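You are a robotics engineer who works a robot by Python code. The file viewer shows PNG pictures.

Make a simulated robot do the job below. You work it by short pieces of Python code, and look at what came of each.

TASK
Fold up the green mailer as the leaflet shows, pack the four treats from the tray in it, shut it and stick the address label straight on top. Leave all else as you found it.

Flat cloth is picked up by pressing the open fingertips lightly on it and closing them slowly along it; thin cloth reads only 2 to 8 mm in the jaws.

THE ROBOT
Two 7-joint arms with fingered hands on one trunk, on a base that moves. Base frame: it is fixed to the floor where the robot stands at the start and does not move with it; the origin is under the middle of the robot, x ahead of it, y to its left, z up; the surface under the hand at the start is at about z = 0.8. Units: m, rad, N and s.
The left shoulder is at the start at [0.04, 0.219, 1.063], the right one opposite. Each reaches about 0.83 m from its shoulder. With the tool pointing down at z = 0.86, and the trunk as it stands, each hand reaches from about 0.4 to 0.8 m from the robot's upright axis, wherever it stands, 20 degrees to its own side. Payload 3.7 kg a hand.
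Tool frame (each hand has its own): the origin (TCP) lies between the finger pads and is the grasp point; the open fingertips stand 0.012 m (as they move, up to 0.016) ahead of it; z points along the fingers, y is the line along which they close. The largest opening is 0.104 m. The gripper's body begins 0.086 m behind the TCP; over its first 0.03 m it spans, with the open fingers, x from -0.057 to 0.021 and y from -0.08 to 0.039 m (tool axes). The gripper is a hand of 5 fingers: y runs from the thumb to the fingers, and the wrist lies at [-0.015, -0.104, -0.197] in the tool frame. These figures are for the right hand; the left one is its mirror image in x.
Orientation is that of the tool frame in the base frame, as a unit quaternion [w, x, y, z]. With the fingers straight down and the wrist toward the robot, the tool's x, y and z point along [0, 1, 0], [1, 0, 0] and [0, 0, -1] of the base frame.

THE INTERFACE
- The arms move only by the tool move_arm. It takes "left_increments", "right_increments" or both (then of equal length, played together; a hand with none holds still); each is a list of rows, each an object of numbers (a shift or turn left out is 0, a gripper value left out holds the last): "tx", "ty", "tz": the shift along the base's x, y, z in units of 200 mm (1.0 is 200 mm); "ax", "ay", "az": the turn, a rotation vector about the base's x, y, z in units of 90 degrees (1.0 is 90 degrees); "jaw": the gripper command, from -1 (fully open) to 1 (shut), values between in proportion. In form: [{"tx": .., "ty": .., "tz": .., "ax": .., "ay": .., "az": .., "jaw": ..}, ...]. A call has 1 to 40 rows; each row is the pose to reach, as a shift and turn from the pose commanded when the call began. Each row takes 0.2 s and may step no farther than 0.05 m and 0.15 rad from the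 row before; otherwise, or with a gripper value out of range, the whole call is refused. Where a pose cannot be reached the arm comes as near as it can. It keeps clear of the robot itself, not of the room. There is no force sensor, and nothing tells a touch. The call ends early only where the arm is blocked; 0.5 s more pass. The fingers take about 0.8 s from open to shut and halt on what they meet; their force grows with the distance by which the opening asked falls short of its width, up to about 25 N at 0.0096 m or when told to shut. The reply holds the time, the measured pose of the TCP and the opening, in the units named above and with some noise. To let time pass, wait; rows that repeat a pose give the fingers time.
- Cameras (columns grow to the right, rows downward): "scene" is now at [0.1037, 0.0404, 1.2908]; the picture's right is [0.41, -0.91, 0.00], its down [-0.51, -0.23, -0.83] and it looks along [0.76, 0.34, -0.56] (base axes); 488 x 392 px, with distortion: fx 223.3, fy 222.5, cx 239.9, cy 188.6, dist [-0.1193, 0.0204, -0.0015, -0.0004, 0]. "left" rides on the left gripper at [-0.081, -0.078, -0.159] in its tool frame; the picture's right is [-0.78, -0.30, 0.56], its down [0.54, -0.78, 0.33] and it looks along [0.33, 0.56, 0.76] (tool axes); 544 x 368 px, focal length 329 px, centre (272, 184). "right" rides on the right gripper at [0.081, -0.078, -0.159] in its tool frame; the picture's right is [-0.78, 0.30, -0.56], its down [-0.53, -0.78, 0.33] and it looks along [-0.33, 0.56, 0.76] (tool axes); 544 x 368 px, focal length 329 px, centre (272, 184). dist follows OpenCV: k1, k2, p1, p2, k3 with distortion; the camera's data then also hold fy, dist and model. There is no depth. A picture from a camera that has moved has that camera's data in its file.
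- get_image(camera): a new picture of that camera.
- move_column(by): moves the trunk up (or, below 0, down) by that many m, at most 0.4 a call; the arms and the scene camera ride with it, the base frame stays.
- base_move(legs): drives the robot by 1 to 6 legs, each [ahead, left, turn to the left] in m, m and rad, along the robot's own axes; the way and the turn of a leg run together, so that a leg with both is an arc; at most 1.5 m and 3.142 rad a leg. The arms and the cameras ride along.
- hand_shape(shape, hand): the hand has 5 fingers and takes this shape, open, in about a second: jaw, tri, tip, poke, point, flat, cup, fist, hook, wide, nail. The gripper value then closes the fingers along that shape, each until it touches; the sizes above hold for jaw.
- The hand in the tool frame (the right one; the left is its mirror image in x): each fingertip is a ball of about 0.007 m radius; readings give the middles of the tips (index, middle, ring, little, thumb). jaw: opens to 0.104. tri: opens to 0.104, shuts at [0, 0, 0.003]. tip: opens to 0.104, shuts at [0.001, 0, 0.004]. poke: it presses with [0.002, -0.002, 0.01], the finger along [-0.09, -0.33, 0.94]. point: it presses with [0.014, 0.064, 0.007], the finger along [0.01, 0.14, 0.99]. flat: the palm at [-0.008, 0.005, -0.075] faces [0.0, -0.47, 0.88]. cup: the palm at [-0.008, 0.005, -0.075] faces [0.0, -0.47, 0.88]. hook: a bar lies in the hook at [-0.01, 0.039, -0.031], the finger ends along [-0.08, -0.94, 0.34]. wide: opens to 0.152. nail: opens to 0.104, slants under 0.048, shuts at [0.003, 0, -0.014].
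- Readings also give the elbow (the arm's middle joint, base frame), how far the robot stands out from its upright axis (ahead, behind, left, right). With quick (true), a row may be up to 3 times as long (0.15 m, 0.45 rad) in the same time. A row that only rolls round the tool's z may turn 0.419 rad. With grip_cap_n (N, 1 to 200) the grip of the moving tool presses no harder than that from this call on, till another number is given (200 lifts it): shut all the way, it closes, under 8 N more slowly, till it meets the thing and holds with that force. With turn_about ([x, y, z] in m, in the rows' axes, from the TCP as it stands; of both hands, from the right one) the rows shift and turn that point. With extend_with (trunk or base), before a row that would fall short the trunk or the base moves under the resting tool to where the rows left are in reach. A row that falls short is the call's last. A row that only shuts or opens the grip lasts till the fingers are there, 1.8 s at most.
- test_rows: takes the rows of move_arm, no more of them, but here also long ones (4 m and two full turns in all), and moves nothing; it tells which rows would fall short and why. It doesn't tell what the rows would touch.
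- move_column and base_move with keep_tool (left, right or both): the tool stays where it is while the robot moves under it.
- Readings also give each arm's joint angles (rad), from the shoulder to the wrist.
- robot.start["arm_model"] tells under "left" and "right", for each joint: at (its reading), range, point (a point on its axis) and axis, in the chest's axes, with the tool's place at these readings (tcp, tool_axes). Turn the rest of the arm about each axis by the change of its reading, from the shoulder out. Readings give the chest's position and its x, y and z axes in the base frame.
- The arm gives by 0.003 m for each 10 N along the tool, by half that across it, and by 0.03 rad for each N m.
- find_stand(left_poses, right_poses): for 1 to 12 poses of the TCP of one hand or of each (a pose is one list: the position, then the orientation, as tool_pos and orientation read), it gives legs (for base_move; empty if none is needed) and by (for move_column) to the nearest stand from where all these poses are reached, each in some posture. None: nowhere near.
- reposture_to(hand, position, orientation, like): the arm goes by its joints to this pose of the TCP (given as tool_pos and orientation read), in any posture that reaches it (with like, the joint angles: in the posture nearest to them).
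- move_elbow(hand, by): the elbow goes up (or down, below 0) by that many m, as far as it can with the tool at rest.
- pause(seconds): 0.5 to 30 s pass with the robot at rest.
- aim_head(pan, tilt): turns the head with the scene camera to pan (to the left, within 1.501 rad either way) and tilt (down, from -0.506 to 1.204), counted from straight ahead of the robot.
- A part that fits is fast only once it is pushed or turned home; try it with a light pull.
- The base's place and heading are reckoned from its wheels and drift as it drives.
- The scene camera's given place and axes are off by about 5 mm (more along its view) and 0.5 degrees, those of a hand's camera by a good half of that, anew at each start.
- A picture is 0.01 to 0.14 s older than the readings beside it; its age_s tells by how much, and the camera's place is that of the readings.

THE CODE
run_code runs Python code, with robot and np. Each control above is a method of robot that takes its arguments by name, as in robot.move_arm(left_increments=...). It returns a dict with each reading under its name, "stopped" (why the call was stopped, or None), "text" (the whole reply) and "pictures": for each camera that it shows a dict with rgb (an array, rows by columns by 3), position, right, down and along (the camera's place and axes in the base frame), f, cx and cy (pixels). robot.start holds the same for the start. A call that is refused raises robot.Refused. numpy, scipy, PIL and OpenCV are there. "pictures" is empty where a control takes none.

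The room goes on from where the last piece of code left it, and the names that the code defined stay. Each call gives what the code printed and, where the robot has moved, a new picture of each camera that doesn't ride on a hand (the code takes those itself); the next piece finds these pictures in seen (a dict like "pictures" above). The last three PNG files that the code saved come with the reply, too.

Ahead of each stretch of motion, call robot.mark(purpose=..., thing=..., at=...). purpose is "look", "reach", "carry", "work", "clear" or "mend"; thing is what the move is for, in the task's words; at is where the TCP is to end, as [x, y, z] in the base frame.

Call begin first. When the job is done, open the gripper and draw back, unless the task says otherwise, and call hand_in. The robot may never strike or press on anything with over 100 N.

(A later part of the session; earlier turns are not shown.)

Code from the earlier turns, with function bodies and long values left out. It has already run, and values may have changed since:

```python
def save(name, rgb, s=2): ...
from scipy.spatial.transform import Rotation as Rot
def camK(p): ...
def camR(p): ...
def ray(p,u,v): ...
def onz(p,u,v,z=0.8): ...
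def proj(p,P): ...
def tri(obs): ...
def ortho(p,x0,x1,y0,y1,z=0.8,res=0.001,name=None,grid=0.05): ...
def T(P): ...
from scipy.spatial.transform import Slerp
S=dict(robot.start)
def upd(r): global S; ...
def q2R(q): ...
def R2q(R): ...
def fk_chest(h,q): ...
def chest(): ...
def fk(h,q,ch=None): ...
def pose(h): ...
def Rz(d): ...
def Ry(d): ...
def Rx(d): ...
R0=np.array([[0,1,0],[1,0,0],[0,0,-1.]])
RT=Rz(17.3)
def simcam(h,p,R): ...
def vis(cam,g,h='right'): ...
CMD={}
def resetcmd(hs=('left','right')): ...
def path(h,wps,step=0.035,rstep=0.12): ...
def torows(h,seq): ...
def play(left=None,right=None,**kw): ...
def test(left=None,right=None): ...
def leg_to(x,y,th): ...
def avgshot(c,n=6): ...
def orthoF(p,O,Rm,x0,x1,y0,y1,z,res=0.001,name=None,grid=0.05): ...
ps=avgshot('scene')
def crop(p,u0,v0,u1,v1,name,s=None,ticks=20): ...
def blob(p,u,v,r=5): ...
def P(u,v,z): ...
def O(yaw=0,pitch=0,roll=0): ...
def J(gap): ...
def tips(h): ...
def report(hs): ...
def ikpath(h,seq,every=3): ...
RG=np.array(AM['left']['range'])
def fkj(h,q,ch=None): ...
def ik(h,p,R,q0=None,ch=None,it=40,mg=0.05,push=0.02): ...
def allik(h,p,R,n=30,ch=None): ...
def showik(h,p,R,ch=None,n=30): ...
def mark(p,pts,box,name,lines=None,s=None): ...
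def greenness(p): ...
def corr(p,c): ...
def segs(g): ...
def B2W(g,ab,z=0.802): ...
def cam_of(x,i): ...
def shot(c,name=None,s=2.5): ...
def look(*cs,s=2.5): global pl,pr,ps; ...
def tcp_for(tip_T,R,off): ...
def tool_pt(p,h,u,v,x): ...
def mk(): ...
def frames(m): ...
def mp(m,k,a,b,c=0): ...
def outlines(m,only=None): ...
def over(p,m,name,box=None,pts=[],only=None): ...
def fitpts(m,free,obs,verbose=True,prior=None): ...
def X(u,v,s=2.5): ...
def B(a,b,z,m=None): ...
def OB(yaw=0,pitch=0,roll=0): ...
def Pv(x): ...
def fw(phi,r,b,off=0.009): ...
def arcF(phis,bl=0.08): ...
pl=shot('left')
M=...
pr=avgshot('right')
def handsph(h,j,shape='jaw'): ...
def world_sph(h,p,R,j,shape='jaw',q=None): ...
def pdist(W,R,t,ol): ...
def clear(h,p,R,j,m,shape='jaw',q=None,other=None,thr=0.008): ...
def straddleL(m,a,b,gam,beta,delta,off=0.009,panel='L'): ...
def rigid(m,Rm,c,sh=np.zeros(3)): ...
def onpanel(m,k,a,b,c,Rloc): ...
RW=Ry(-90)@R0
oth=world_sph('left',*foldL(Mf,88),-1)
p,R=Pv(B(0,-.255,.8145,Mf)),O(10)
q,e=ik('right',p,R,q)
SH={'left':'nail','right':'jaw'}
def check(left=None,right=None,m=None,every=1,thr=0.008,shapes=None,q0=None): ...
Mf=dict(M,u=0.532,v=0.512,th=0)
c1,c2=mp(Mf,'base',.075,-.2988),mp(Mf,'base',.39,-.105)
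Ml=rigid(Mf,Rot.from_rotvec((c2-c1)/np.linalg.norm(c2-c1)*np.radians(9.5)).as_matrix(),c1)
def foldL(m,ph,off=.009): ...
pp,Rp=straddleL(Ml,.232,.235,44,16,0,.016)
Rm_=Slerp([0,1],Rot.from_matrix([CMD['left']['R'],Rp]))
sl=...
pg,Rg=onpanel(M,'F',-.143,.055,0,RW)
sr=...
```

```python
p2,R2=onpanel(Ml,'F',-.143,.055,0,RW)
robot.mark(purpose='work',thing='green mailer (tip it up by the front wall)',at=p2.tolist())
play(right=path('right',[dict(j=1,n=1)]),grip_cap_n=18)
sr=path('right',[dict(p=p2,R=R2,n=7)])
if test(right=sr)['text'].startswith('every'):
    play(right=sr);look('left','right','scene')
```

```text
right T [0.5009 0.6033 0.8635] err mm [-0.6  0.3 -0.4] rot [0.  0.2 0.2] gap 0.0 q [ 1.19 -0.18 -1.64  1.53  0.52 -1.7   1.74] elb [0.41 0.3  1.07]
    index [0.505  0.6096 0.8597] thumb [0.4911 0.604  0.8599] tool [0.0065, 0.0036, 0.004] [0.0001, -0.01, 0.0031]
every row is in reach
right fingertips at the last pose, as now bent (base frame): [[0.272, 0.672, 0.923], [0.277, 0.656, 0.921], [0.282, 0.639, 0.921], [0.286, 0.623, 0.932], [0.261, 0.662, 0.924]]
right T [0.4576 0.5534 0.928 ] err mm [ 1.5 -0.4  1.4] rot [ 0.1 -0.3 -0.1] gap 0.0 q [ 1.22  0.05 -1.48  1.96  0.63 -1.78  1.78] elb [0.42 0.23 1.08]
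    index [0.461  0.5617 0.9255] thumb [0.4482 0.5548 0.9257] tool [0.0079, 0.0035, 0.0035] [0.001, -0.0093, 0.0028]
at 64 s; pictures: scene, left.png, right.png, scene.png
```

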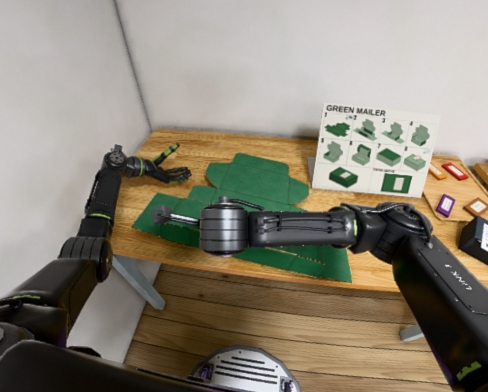

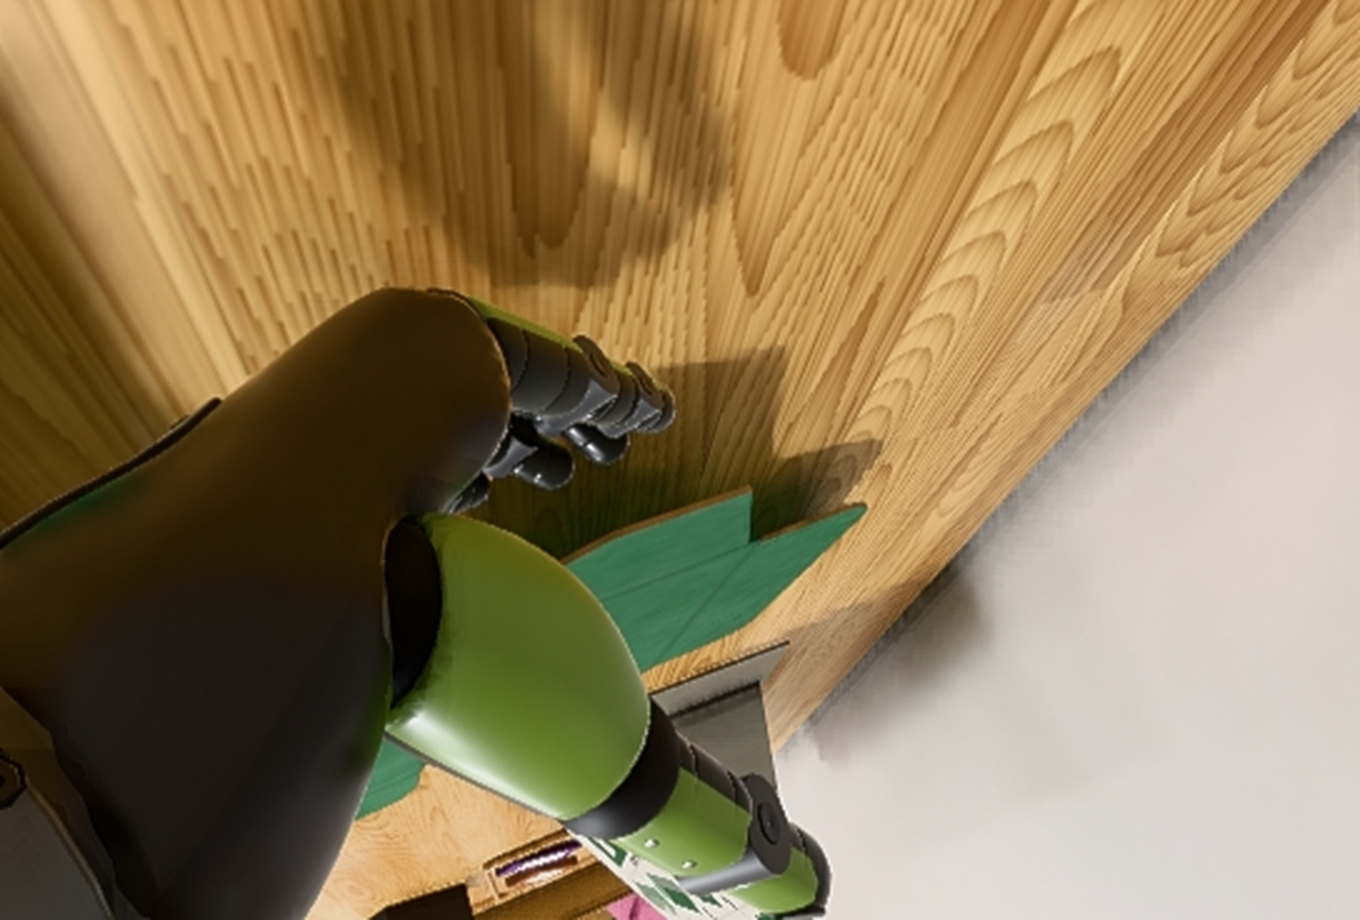

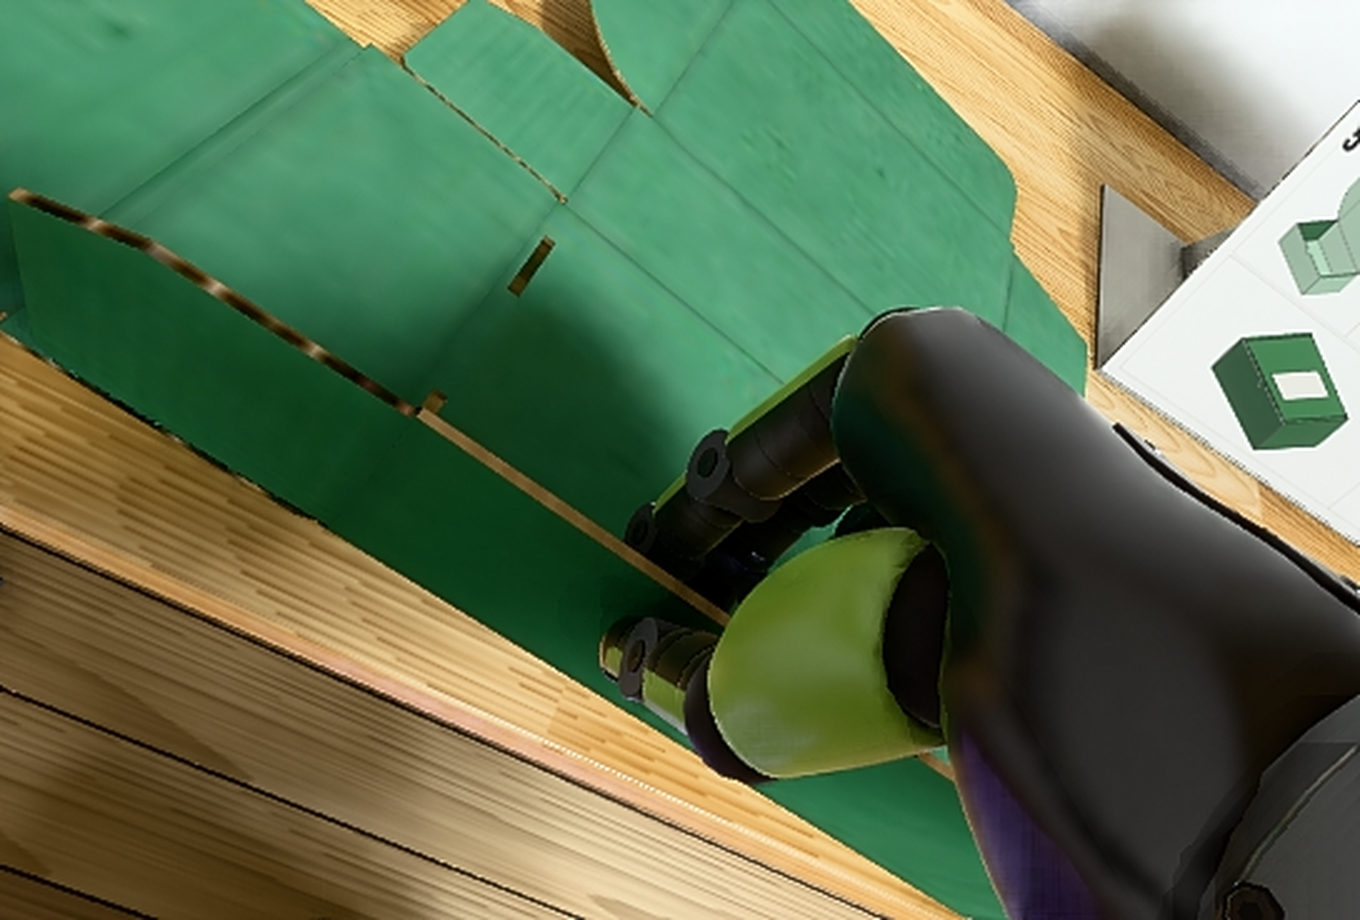

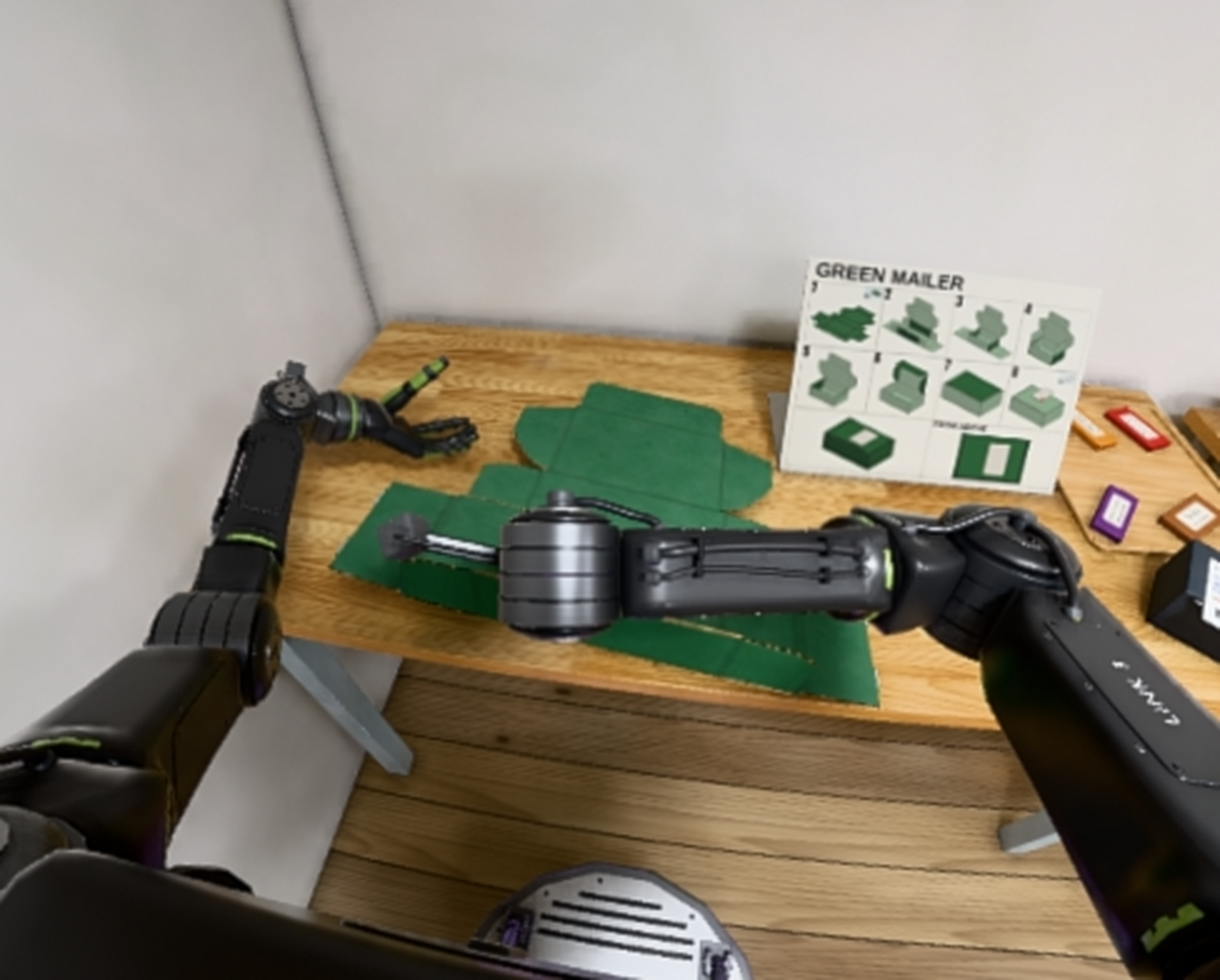

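```python
obs=[(pl,'Dl',.292,.19,*X(749,490)),(pl,'L',.32,.114,*X(749,543)),(pr,'base',.083,.127,*X(564,201)),(pr,'base',.0432,.1226,*X(531,266)),(pr,'Sl',.083,.213,*X(371,45)),(pr,'L',.1655,.1165,*X(651,114)),(pr,'F',-.1643,.1255,*X(420,413)),
     (ps,'Il',-.075,.2988,*X(330,567)),(ps,'Il',.075,.2988,*X(393,482)),(ps,'Ir',-.075,-.2988,*X(879,705)),(ps,'Dr',.292,-.19,*X(771,461)),(ps,'Dl',.292,.19,*X(524,407))]
Ma=fitpts(Ml,['u','v','z','th','tilt','roll','F','B'],obs);over(ps,Ma,'a',(120,130,370,300));print(mp(Ma,'L',.268,.142),mp(Ml,'L',.268,.142),mp(Ma,'T',.39,-.1),mp(Ma,'Dr',.292,-.19))
```

```text
{'u': 0.5312, 'v': 0.5022, 'z': 0.85, 'th': -2.0974, 'tilt': 8.1568, 'roll': 6.8522, 'F': 81.2541, 'B': 3.651} [ 0.3 -0.2  0.1  0.3 -0.6 -0.   0.1 -0.3 -1.2 -0.7  1.4  0.8  0.1  0.1  0.7  0.6  0.9  0.8  0.2 -0.5 -0.5  1.1  1.   0.3]
[0.8051 0.6319 0.8405] [0.802  0.6508 0.8473] [0.9138 0.3865 0.8023] [0.8114 0.3016 0.7994]
at 64 s; pictures: a.png
```

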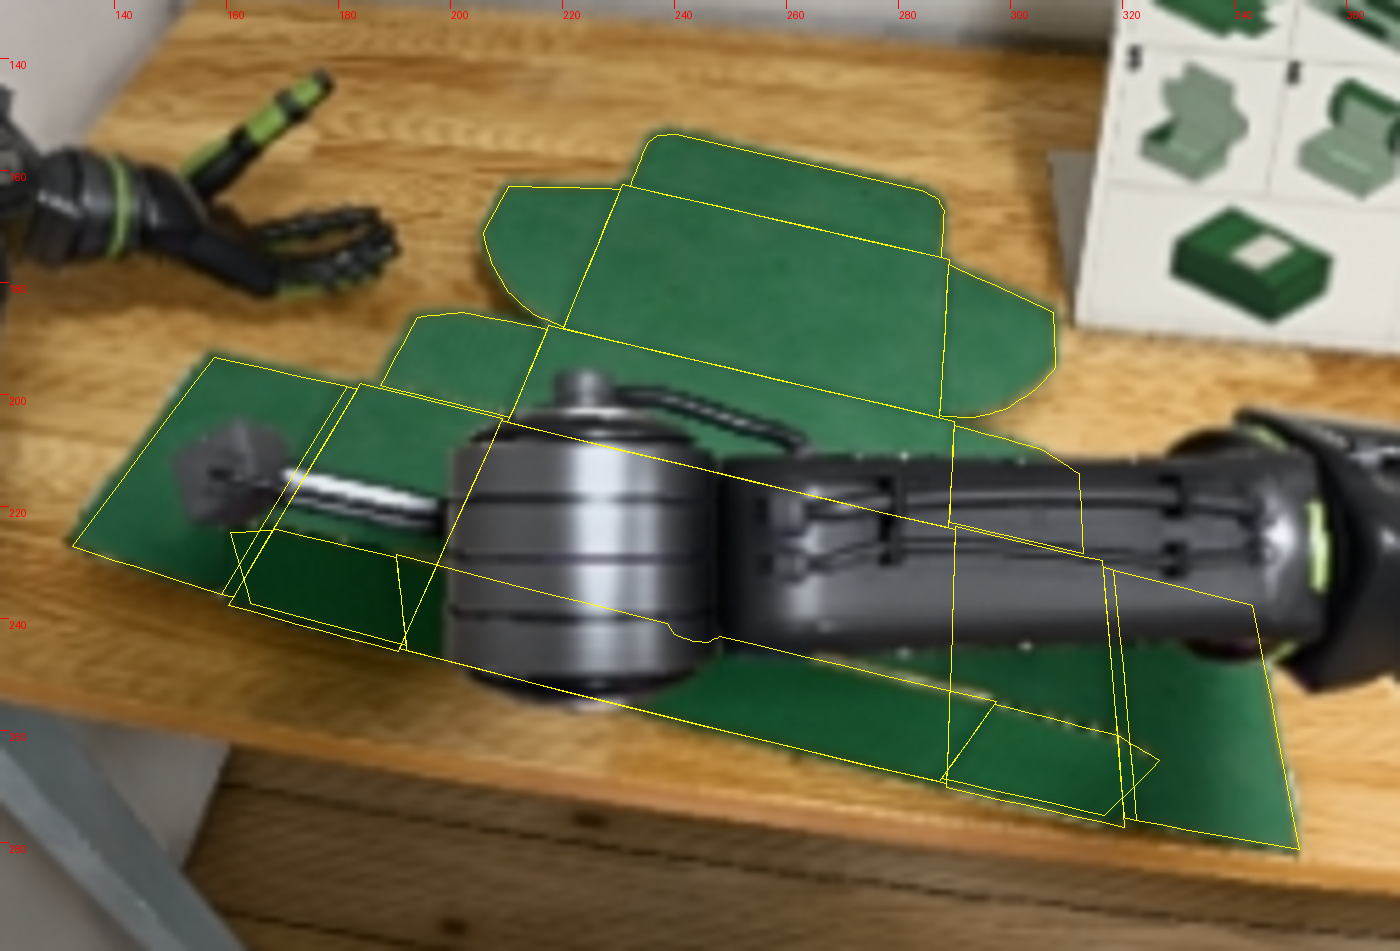

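```python
pa,Ra=straddleL(Ma,.235,.215,44,16,0,.016);pb,Rb=straddleL(Ma,.268,.142,44,16,0,.015)
sl=path('left',[dict(p=pa,R=Ra,n=3),dict(p=pb,R=Rb,n=3)]);check(sl,None,Ma)
Mf=dict(Ma,u=0.534,v=0.515,th=0,tilt=0,roll=0,z=0.802,B=0,F=87)
Md=dict(Mf,tilt=-12,B=-3,z=0.802+0.083*np.sin(np.radians(12)),u=Mf['u']-0.002)
pc,Rc=straddleL(Md,.268,.142,44,16,0,.009)
# where the right hand is on the wall now
Rp_,tp_=frames(Ma)['F'];loc=Rp_.T@(T(CMD['right']['p'])-tp_);Rloc=Rp_.T@RT.T@CMD['right']['R'];print(loc)
pd,Rd=onpanel(Md,'F',*loc,Rloc);print(T(pd),T(pc))
q,e=ik('right',pd,Rd);print(e,q);q,e=ik('left',pc,Rc);print(e,q,clear('left',pc,Rc,-1,Md,q=q))
```

```text
l 3 [0.784 0.698 0.89 ]   Dl:mi 8
l 4 [0.794 0.674 0.887]   EBl:palm_ 8 | Dl:ix_ 5,mi 7,ix 7,mi_ 8
l 5 [0.804 0.649 0.883]  [ 0.82  0.26 -0.03  0.7   1.21 -1.07  1.8 ] EBl:palm__ 5,palm_ 5 | Dl:ix_ 3,ri_ 6,li_ 7,mi 7
[-0.1398  0.0562  0.0029]
[0.4404 0.5712 0.86  ] [0.7831 0.679  0.9101]
2.577940261000092e-05 [ 1.1647 -0.1134 -1.8059  1.8599  0.3259 -1.8321  1.8911]
3.43638237307765e-05 [ 0.6768  0.2602  0.1419  0.8401  1.4004 -1.0517  1.5771] EBl:palm_ 5,li_ 6 | Dl:ix_ -2,ri_ -0,ix 1,mi 1
at 64 s; pictures: none, as the robot has not moved
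```

```python
Mf=dict(Mf,u=0.540)
Md=dict(Mf,tilt=-10,B=-3,z=0.802+0.083*np.sin(np.radians(10)),u=Mf['u']-0.0015)
pc,Rc=straddleL(Md,.268,.142,44,16,0,.009);pd,Rd=onpanel(Md,'F',*loc,Rloc)
robot.mark(purpose='reach',thing='lid and back wall of the green mailer',at=pb.tolist())
play(left=sl)
pl=shot('left','a')
robot.mark(purpose='work',thing='green mailer (set its front down, lid held up)',at=pd.tolist())
sl=path('left',[dict(p=pc,R=Rc,n=6)]);sr=path('right',[dict(p=pd,R=Rd,n=6)])
if test(left=sl,right=sr)['text'].startswith('every'):
    play(left=sl,right=sr);look('left','right')
```

```text
left T [0.805  0.648  0.8863] err mm [ 1.4 -1.   3. ] rot [ 0.   0.4 -0. ] gap 0.1033 q [ 0.82  0.25 -0.02  0.72  1.18 -1.08  1.83] elb [0.36 0.74 0.99]
    index [0.8176 0.6438 0.8294] thumb [0.8008 0.6516 0.9452] tool [-0.0056, 0.058, 0.0037] [-0.0004, -0.0591, 0.0025]
every row is in reach
left fingertips at the last pose, as now bent (base frame): [[0.581, 0.881, 0.848], [0.574, 0.865, 0.846], [0.563, 0.852, 0.843], [0.539, 0.848, 0.837], [0.536, 0.887, 0.956]]
right fingertips at the last pose, as now bent (base frame): [[0.26, 0.688, 0.857], [0.266, 0.671, 0.858], [0.269, 0.654, 0.86], [0.272, 0.639, 0.872], [0.25, 0.677, 0.856]]
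left T [0.7921 0.6781 0.9002] err mm [-0.5 -0.9  1.8] rot [ 0.1 -0.2 -0. ] gap 0.1033 q [ 0.72  0.25  0.14  0.76  1.37 -1.05  1.57] elb [0.35 0.74 0.96]
    index [0.8164 0.6681 0.8481] thumb [0.7756 0.6883 0.9561] tool [-0.0056, 0.058, 0.0037] [-0.0004, -0.0591, 0.0025]
right T [0.4487 0.5705 0.8612] err mm [ 0.4 -0.7  0.9] rot [-0.2 -0.1  0. ] gap 0.0 q [ 1.1  -0.08 -1.71  1.86  0.29 -1.83  1.78] elb [0.4  0.27 1.04]
    index [0.4529 0.5771 0.8573] thumb [0.4407 0.5695 0.8565] tool [0.0064, 0.0037, 0.0047] [-0.0006, -0.0088, 0.0032]
at 68 s; pictures: scene, a.png, left.png, right.png
```

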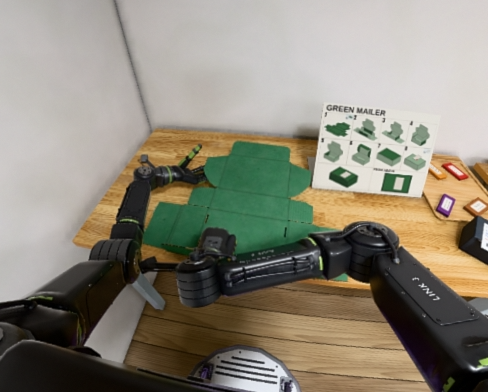

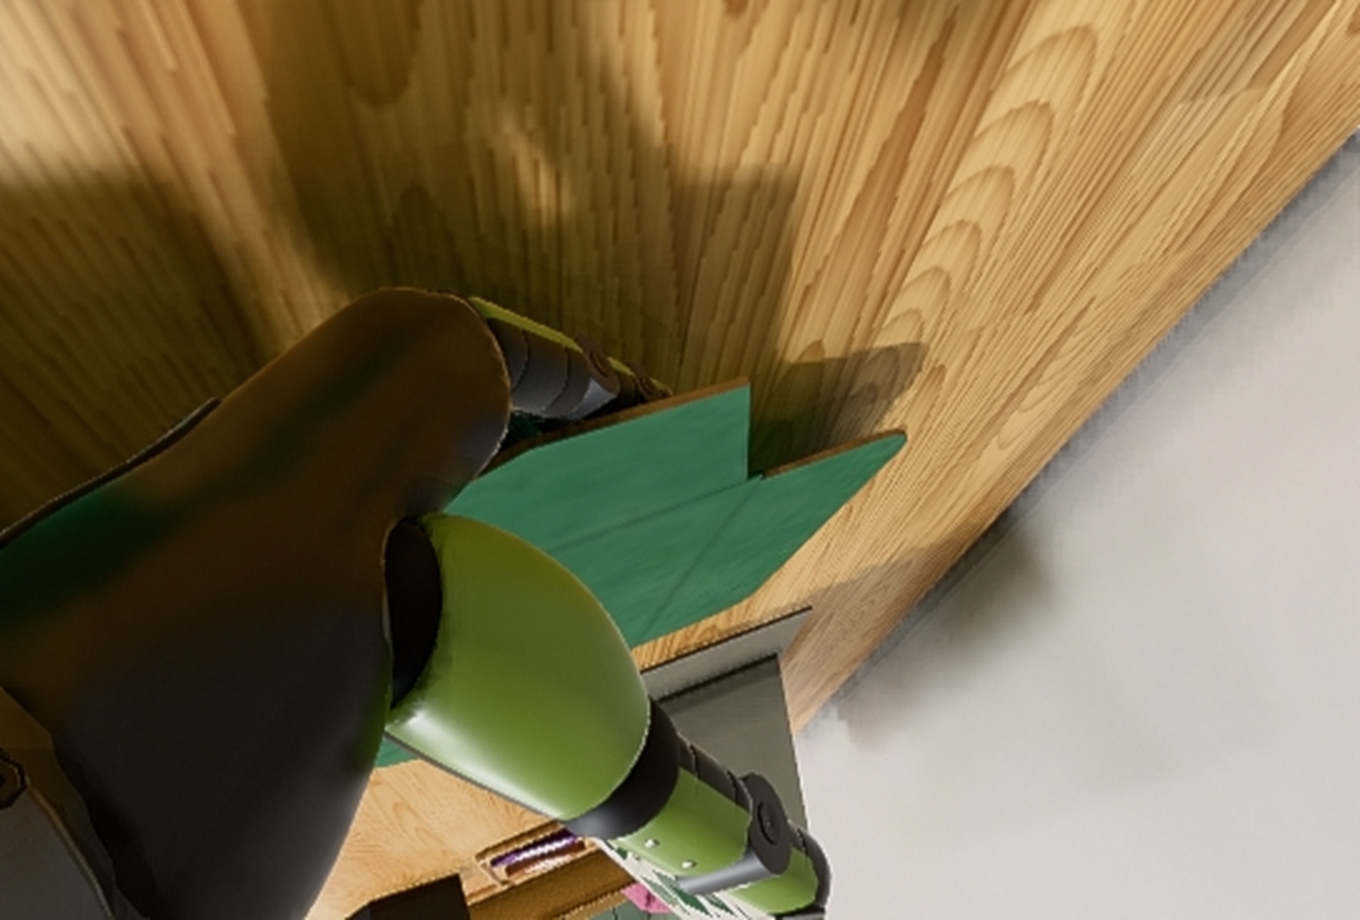

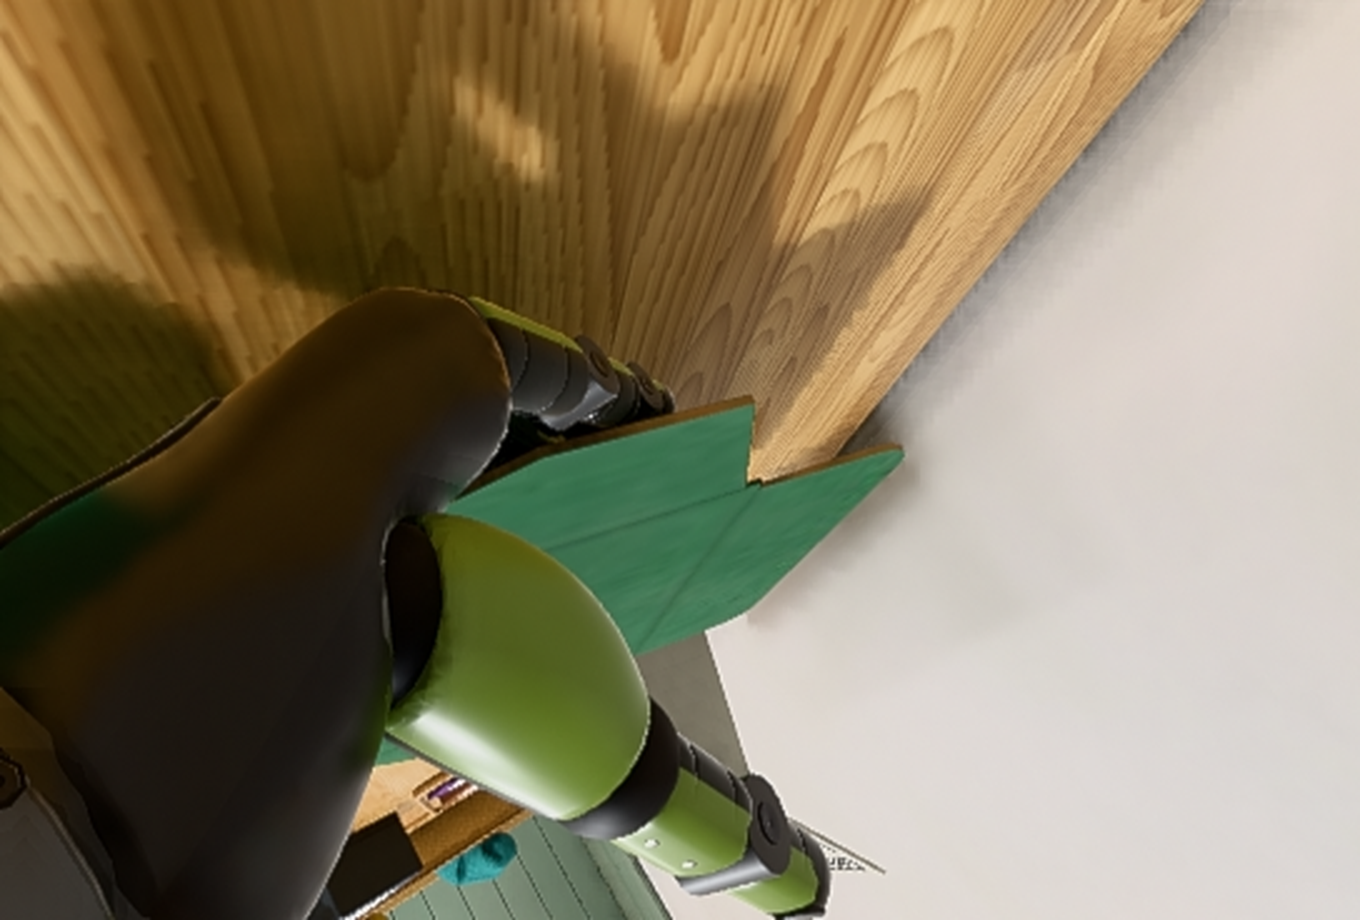

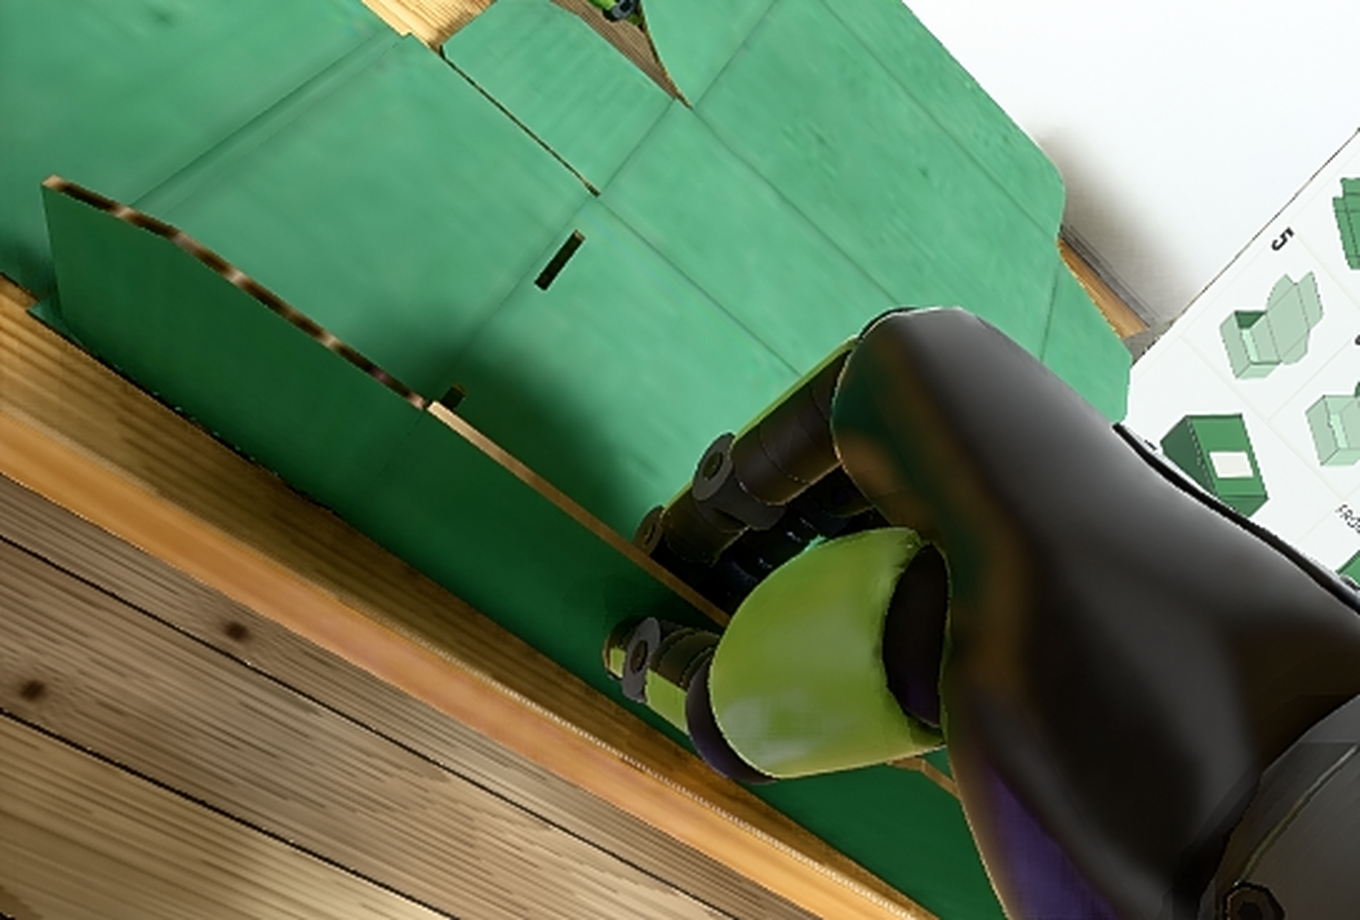

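```python
obs=[(pl,'Dl',.292,.19,*X(752,400)),(pl,'L',.32,.114,*X(750,484)),(pr,'base',.083,.127,*X(597,192)),(pr,'base',.0432,.1226,*X(560,260)),(pr,'Sl',.083,.213,*X(410,34)),(pr,'L',.1655,.1165,*X(692,108)),(pr,'F',-.1643,.1255,*X(430,406)),(pr,'Sl',-.083,.213,*X(28,312)),(pr,'L',.32,-.114,*X(1059,235))]
Ma=fitpts(Md,['u','v','z','th','tilt','roll','F','B'],obs);print(mp(Ma,'base',-.083,.2),mp(Ma,'base',-.083,-.2))
M=dict(Mf,u=Ma['u']+0.001,v=Ma['v'],th=Ma['th'])
pin=Pv(B(.012,.04,.8145))
sr=path('right',[dict(j=J(.04),n=2),dict(p=CMD['right']['p']+P(0,0,0.045),n=2),dict(p=Pv(B(-.02,.05,.90)),R=OB(30,5),j=J(.055),n=4),dict(p=pin+[0,0,.035],R=OB(62),n=5),dict(p=pin+[0,0,.02],n=1)])
check(None,sr,Ma)
robot.mark(purpose='reach',thing='floor of the green mailer',at=pin.tolist())
play(right=sr);look('left','right','scene')
```

```text
{'u': 0.5398, 'v': 0.5068, 'z': 0.8135, 'th': -2.1565, 'tilt': -8.1491, 'roll': -0.4363, 'F': 84.0311, 'B': 2.8525} [-0.7 -3.2  1.4  3.7 -0.8  0.1 -0.1 -0.8 -1.3 -0.9  0.3 -0.7  0.7  0.6  0.5  0.1  0.7  2.9]
[0.4654 0.7097 0.8002] [0.45   0.31   0.8032]
r 0 [0.448 0.571 0.86 ]   F:th 8 | other:cam_ 6
r 1 [0.448 0.571 0.86 ]   other:cam_ 6
r 3 [0.448 0.571 0.905]  [ 1.19 -0.1  -1.65  1.9   0.39 -1.9   1.77] 
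r 4 [0.467 0.568 0.904]   F:th 5
r 13 [0.554 0.546 0.834]  [ 1.33  0.21 -1.74  1.5   1.08 -0.73  0.43] base:mi 4,ri 5,ix 6
right T [0.5529 0.5457 0.8366] err mm [-1.4 -0.6  2.1] rot [-0.3  0.2 -0.2] gap 0.0547 q [ 1.27  0.22 -1.65  1.51  1.05 -0.81  0.39] elb [0.42 0.17 1.09]
    index [0.5655 0.5782 0.8321] thumb [0.534  0.5151 0.8337] tool [0.0056, 0.0345, 0.0043] [0.0008, -0.0359, 0.0031]
at 73 s; pictures: scene, left.png, right.png, scene.png
```

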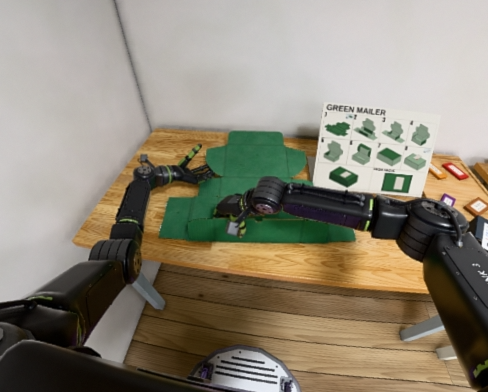

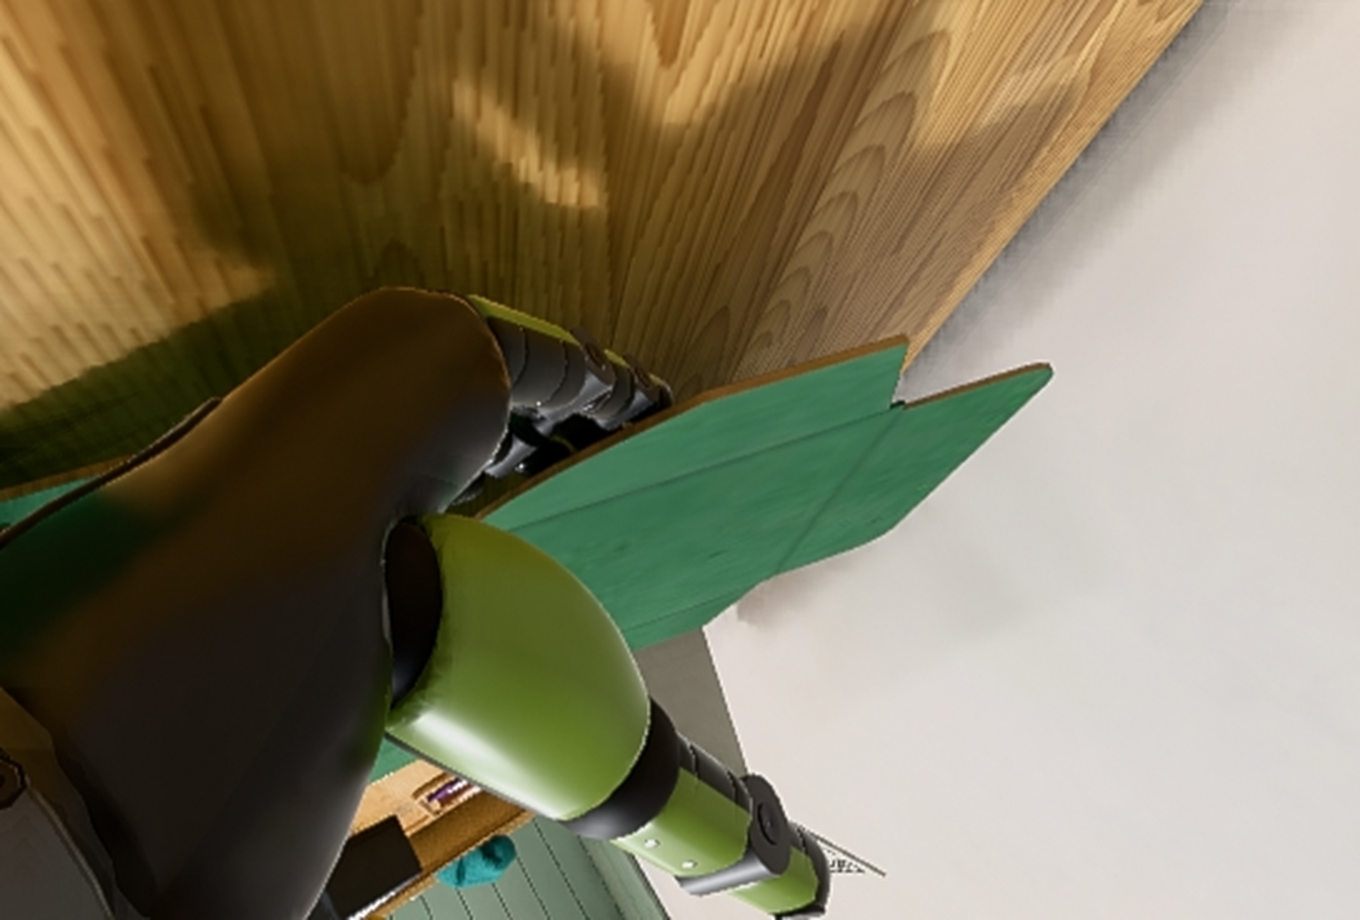

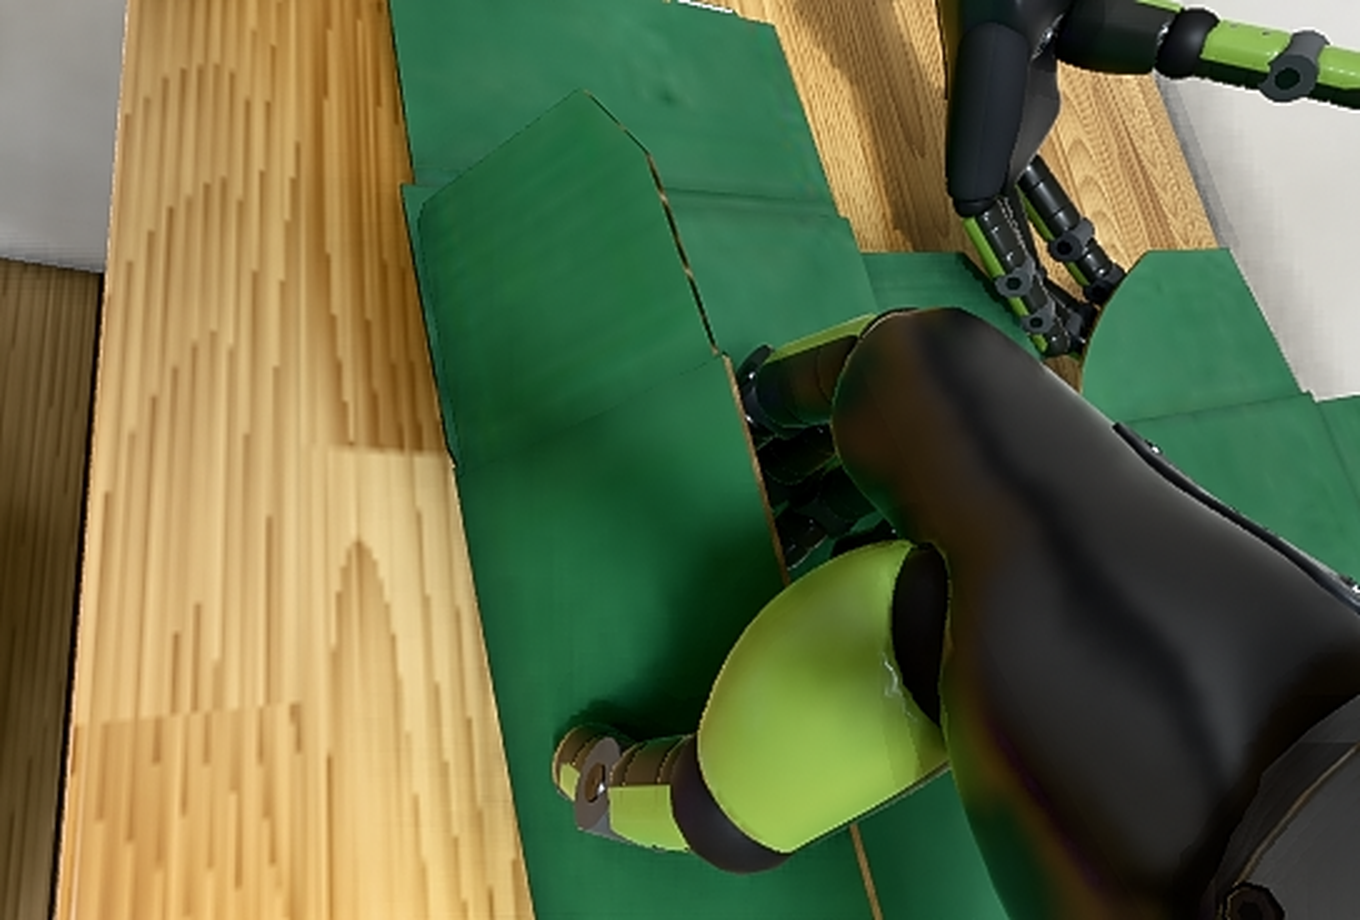

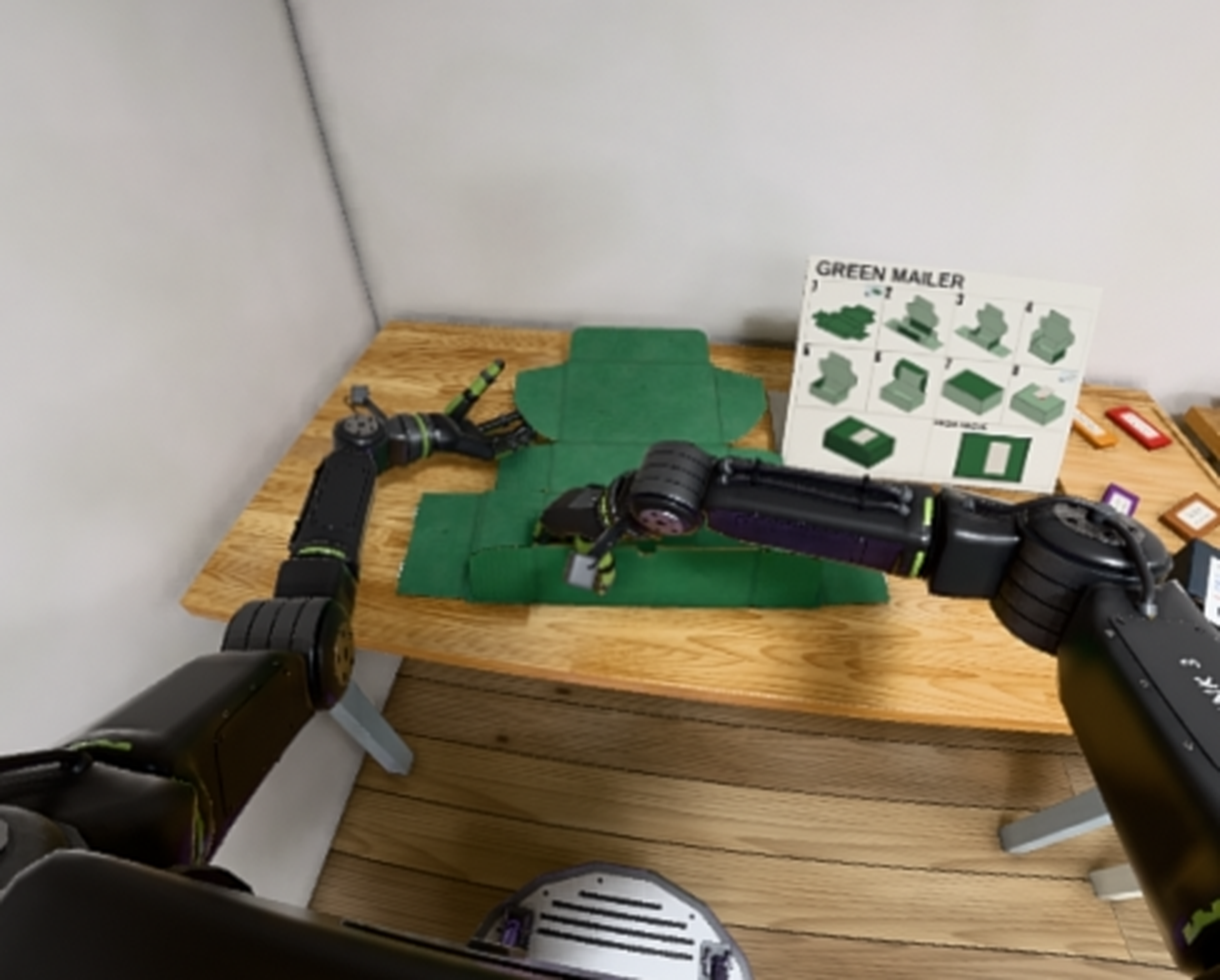

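```python
obs=[(pl,'Dl',.292,.19,*X(905,340)),(pl,'L',.32,.114,*X(895,405)),(pr,'Sl',-.083,.213,*X(402,184)),(pr,'Il',.075,.2988,*X(773,24)),(pr,'Sl',.083,.213,*X(848,220)),(pr,'F',-.1643,.1255,*X(722,354)),(pr,'Dl',.292,.19,*X(1227,249)),(pr,'L',.32,.114,*X(1304,393)),
     (ps,'Il',-.075,.2988,*X(397,595)),(ps,'Il',.075,.2988,*X(423,493)),(ps,'Ir',-.075,-.2988,*X(888,602)),(ps,'Dr',.292,-.19,*X(762,379)),(ps,'Dl',.292,.19,*X(517,373))]
Ma=fitpts(dict(Ma,u=.6,th=5,F=120),['u','v','z','th','tilt','roll','F','B'],obs);over(ps,Ma,'a',(120,110,370,280))
print(mp(Ma,'base',-.083,.2),mp(Ma,'base',-.083,-.2),mp(Ma,'Dr',.292,-.19),mp(Ma,'EBr',.146,-.202))
Rp_,tp_=frames(Ma)['L'];print((tips('left')-tp_)@Rp_);Rp_,tp_=frames(Ma)['base'];print((tips('right')-tp_)@Rp_)
print(clear('right',*pose('right'),J(.055),Ma))
```

```text
{'u': 0.6201, 'v': 0.4709, 'z': 0.8113, 'th': 8.2624, 'tilt': -4.1413, 'roll': 1.4944, 'F': 106.9943, 'B': 9.0926} [-0.7 -5.7  1.3  4.7 -0.7 -3.  -0.1 -1.1 -0.1 -0.9 -0.4  2.5 -2.6  1.4  5.2  1.   1.2 -1.3  0.9  0.4 -0.1 -1.  -0.9  0.9  0.7  0.7]
[0.5091 0.6568 0.8105] [0.5673 0.2612 0.8001] [0.9311 0.3232 0.8605] [0.7921 0.2916 0.8267]
[[ 0.2261  0.1683 -0.0061]
 [ 0.2133  0.1576 -0.004 ]
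 [ 0.1979  0.1505 -0.0049]
 [ 0.1731  0.1565 -0.0052]
 [ 0.2144  0.1957  0.1081]]
[[-0.037   0.1147  0.0206]
 [-0.0242  0.1031  0.0208]
 [-0.0104  0.0937  0.0239]
 [ 0.0039  0.0859  0.0353]
 [-0.077   0.0568  0.0266]]
F:th -6,th_ -3
at 73 s; pictures: a.png
```

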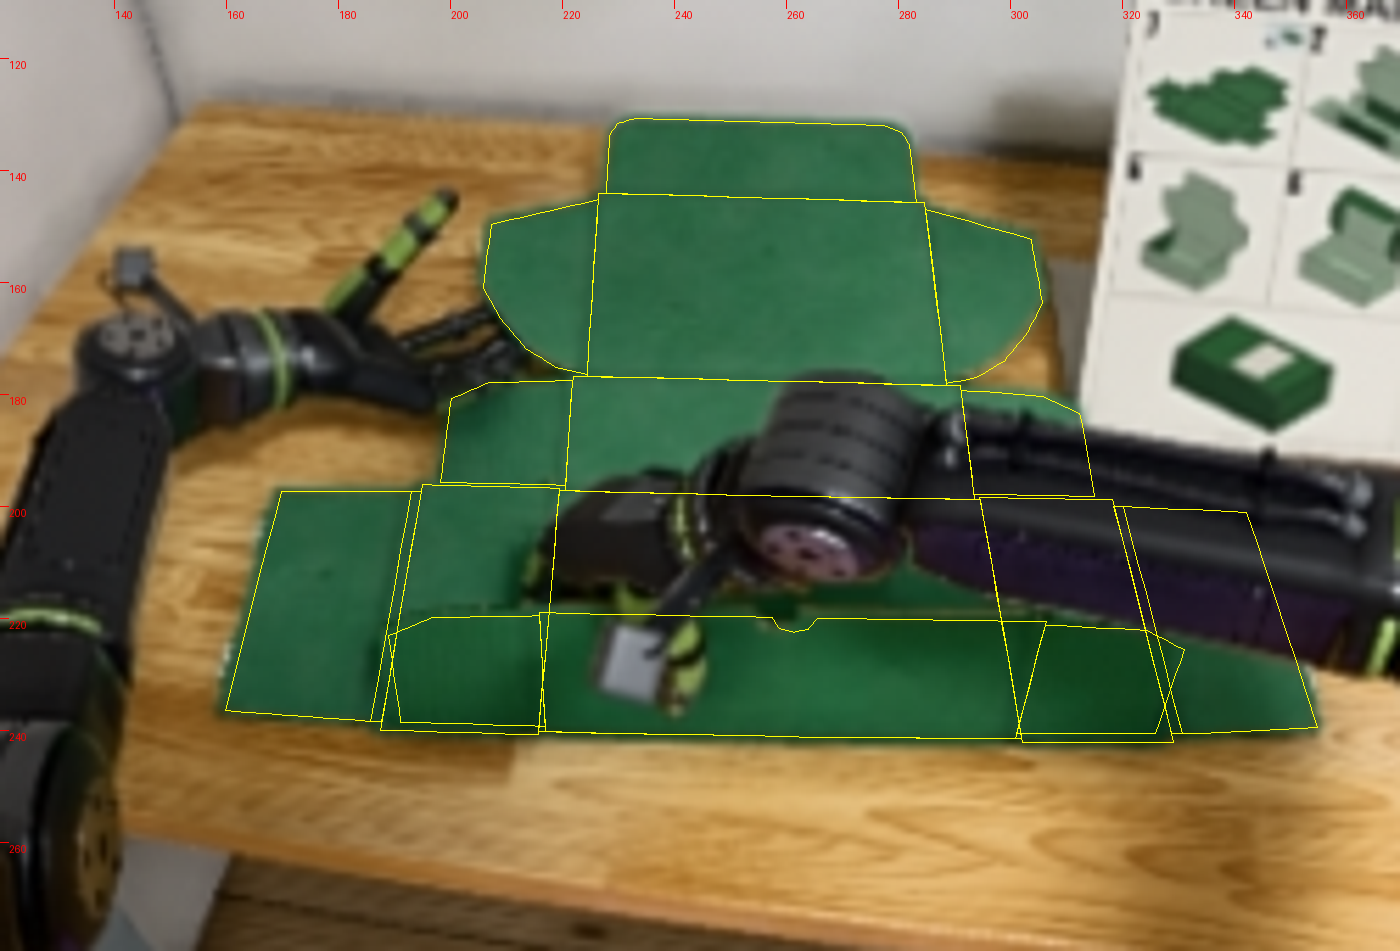

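```python
Mx=dict(Ma,F=87,tilt=-6,roll=0,z=0.811)
pg,Rg=onpanel(Mx,'F',-.141,.062,0,RW)
sr=path('right',[dict(p=CMD['right']['p']+P(-0.012,0,0.008),R=O(50),n=2),dict(p=pg,R=Rg,n=6)])
check(None,sr,lambda i:dict(Mx,F=np.interp(i,[0,3],[103,87])))
```

```text
r 0 [0.548 0.546 0.838]   F:th -1,th_ 1
r 1 [0.542 0.546 0.842]   F:th 4,th_ 5
r 2 [0.539 0.542 0.846]   F:th 7,th_ 8
r 7 [0.522 0.519 0.862]  [ 1.11  0.16 -1.59  1.85  0.3  -1.57  1.52]
at 73 s; pictures: none, as the robot has not moved
```

```python
robot.mark(purpose='mend',thing='front wall of the green mailer',at=pg.tolist())
play(right=sr);look('left','right','scene')
```

```text
right T [0.5213 0.5196 0.8623] err mm [-0.9  0.3  0.5] rot [-0.   0.  -0.3] gap 0.0538 q [ 1.1   0.16 -1.58  1.86  0.29 -1.58  1.52] elb [0.4  0.19 1.04]
    index [0.5549 0.5299 0.8634] thumb [0.4874 0.5153 0.8534] tool [0.0056, 0.0345, 0.0043] [0.0004, -0.0351, 0.0035]
at 76 s; pictures: scene, left.png, right.png, scene.png
```

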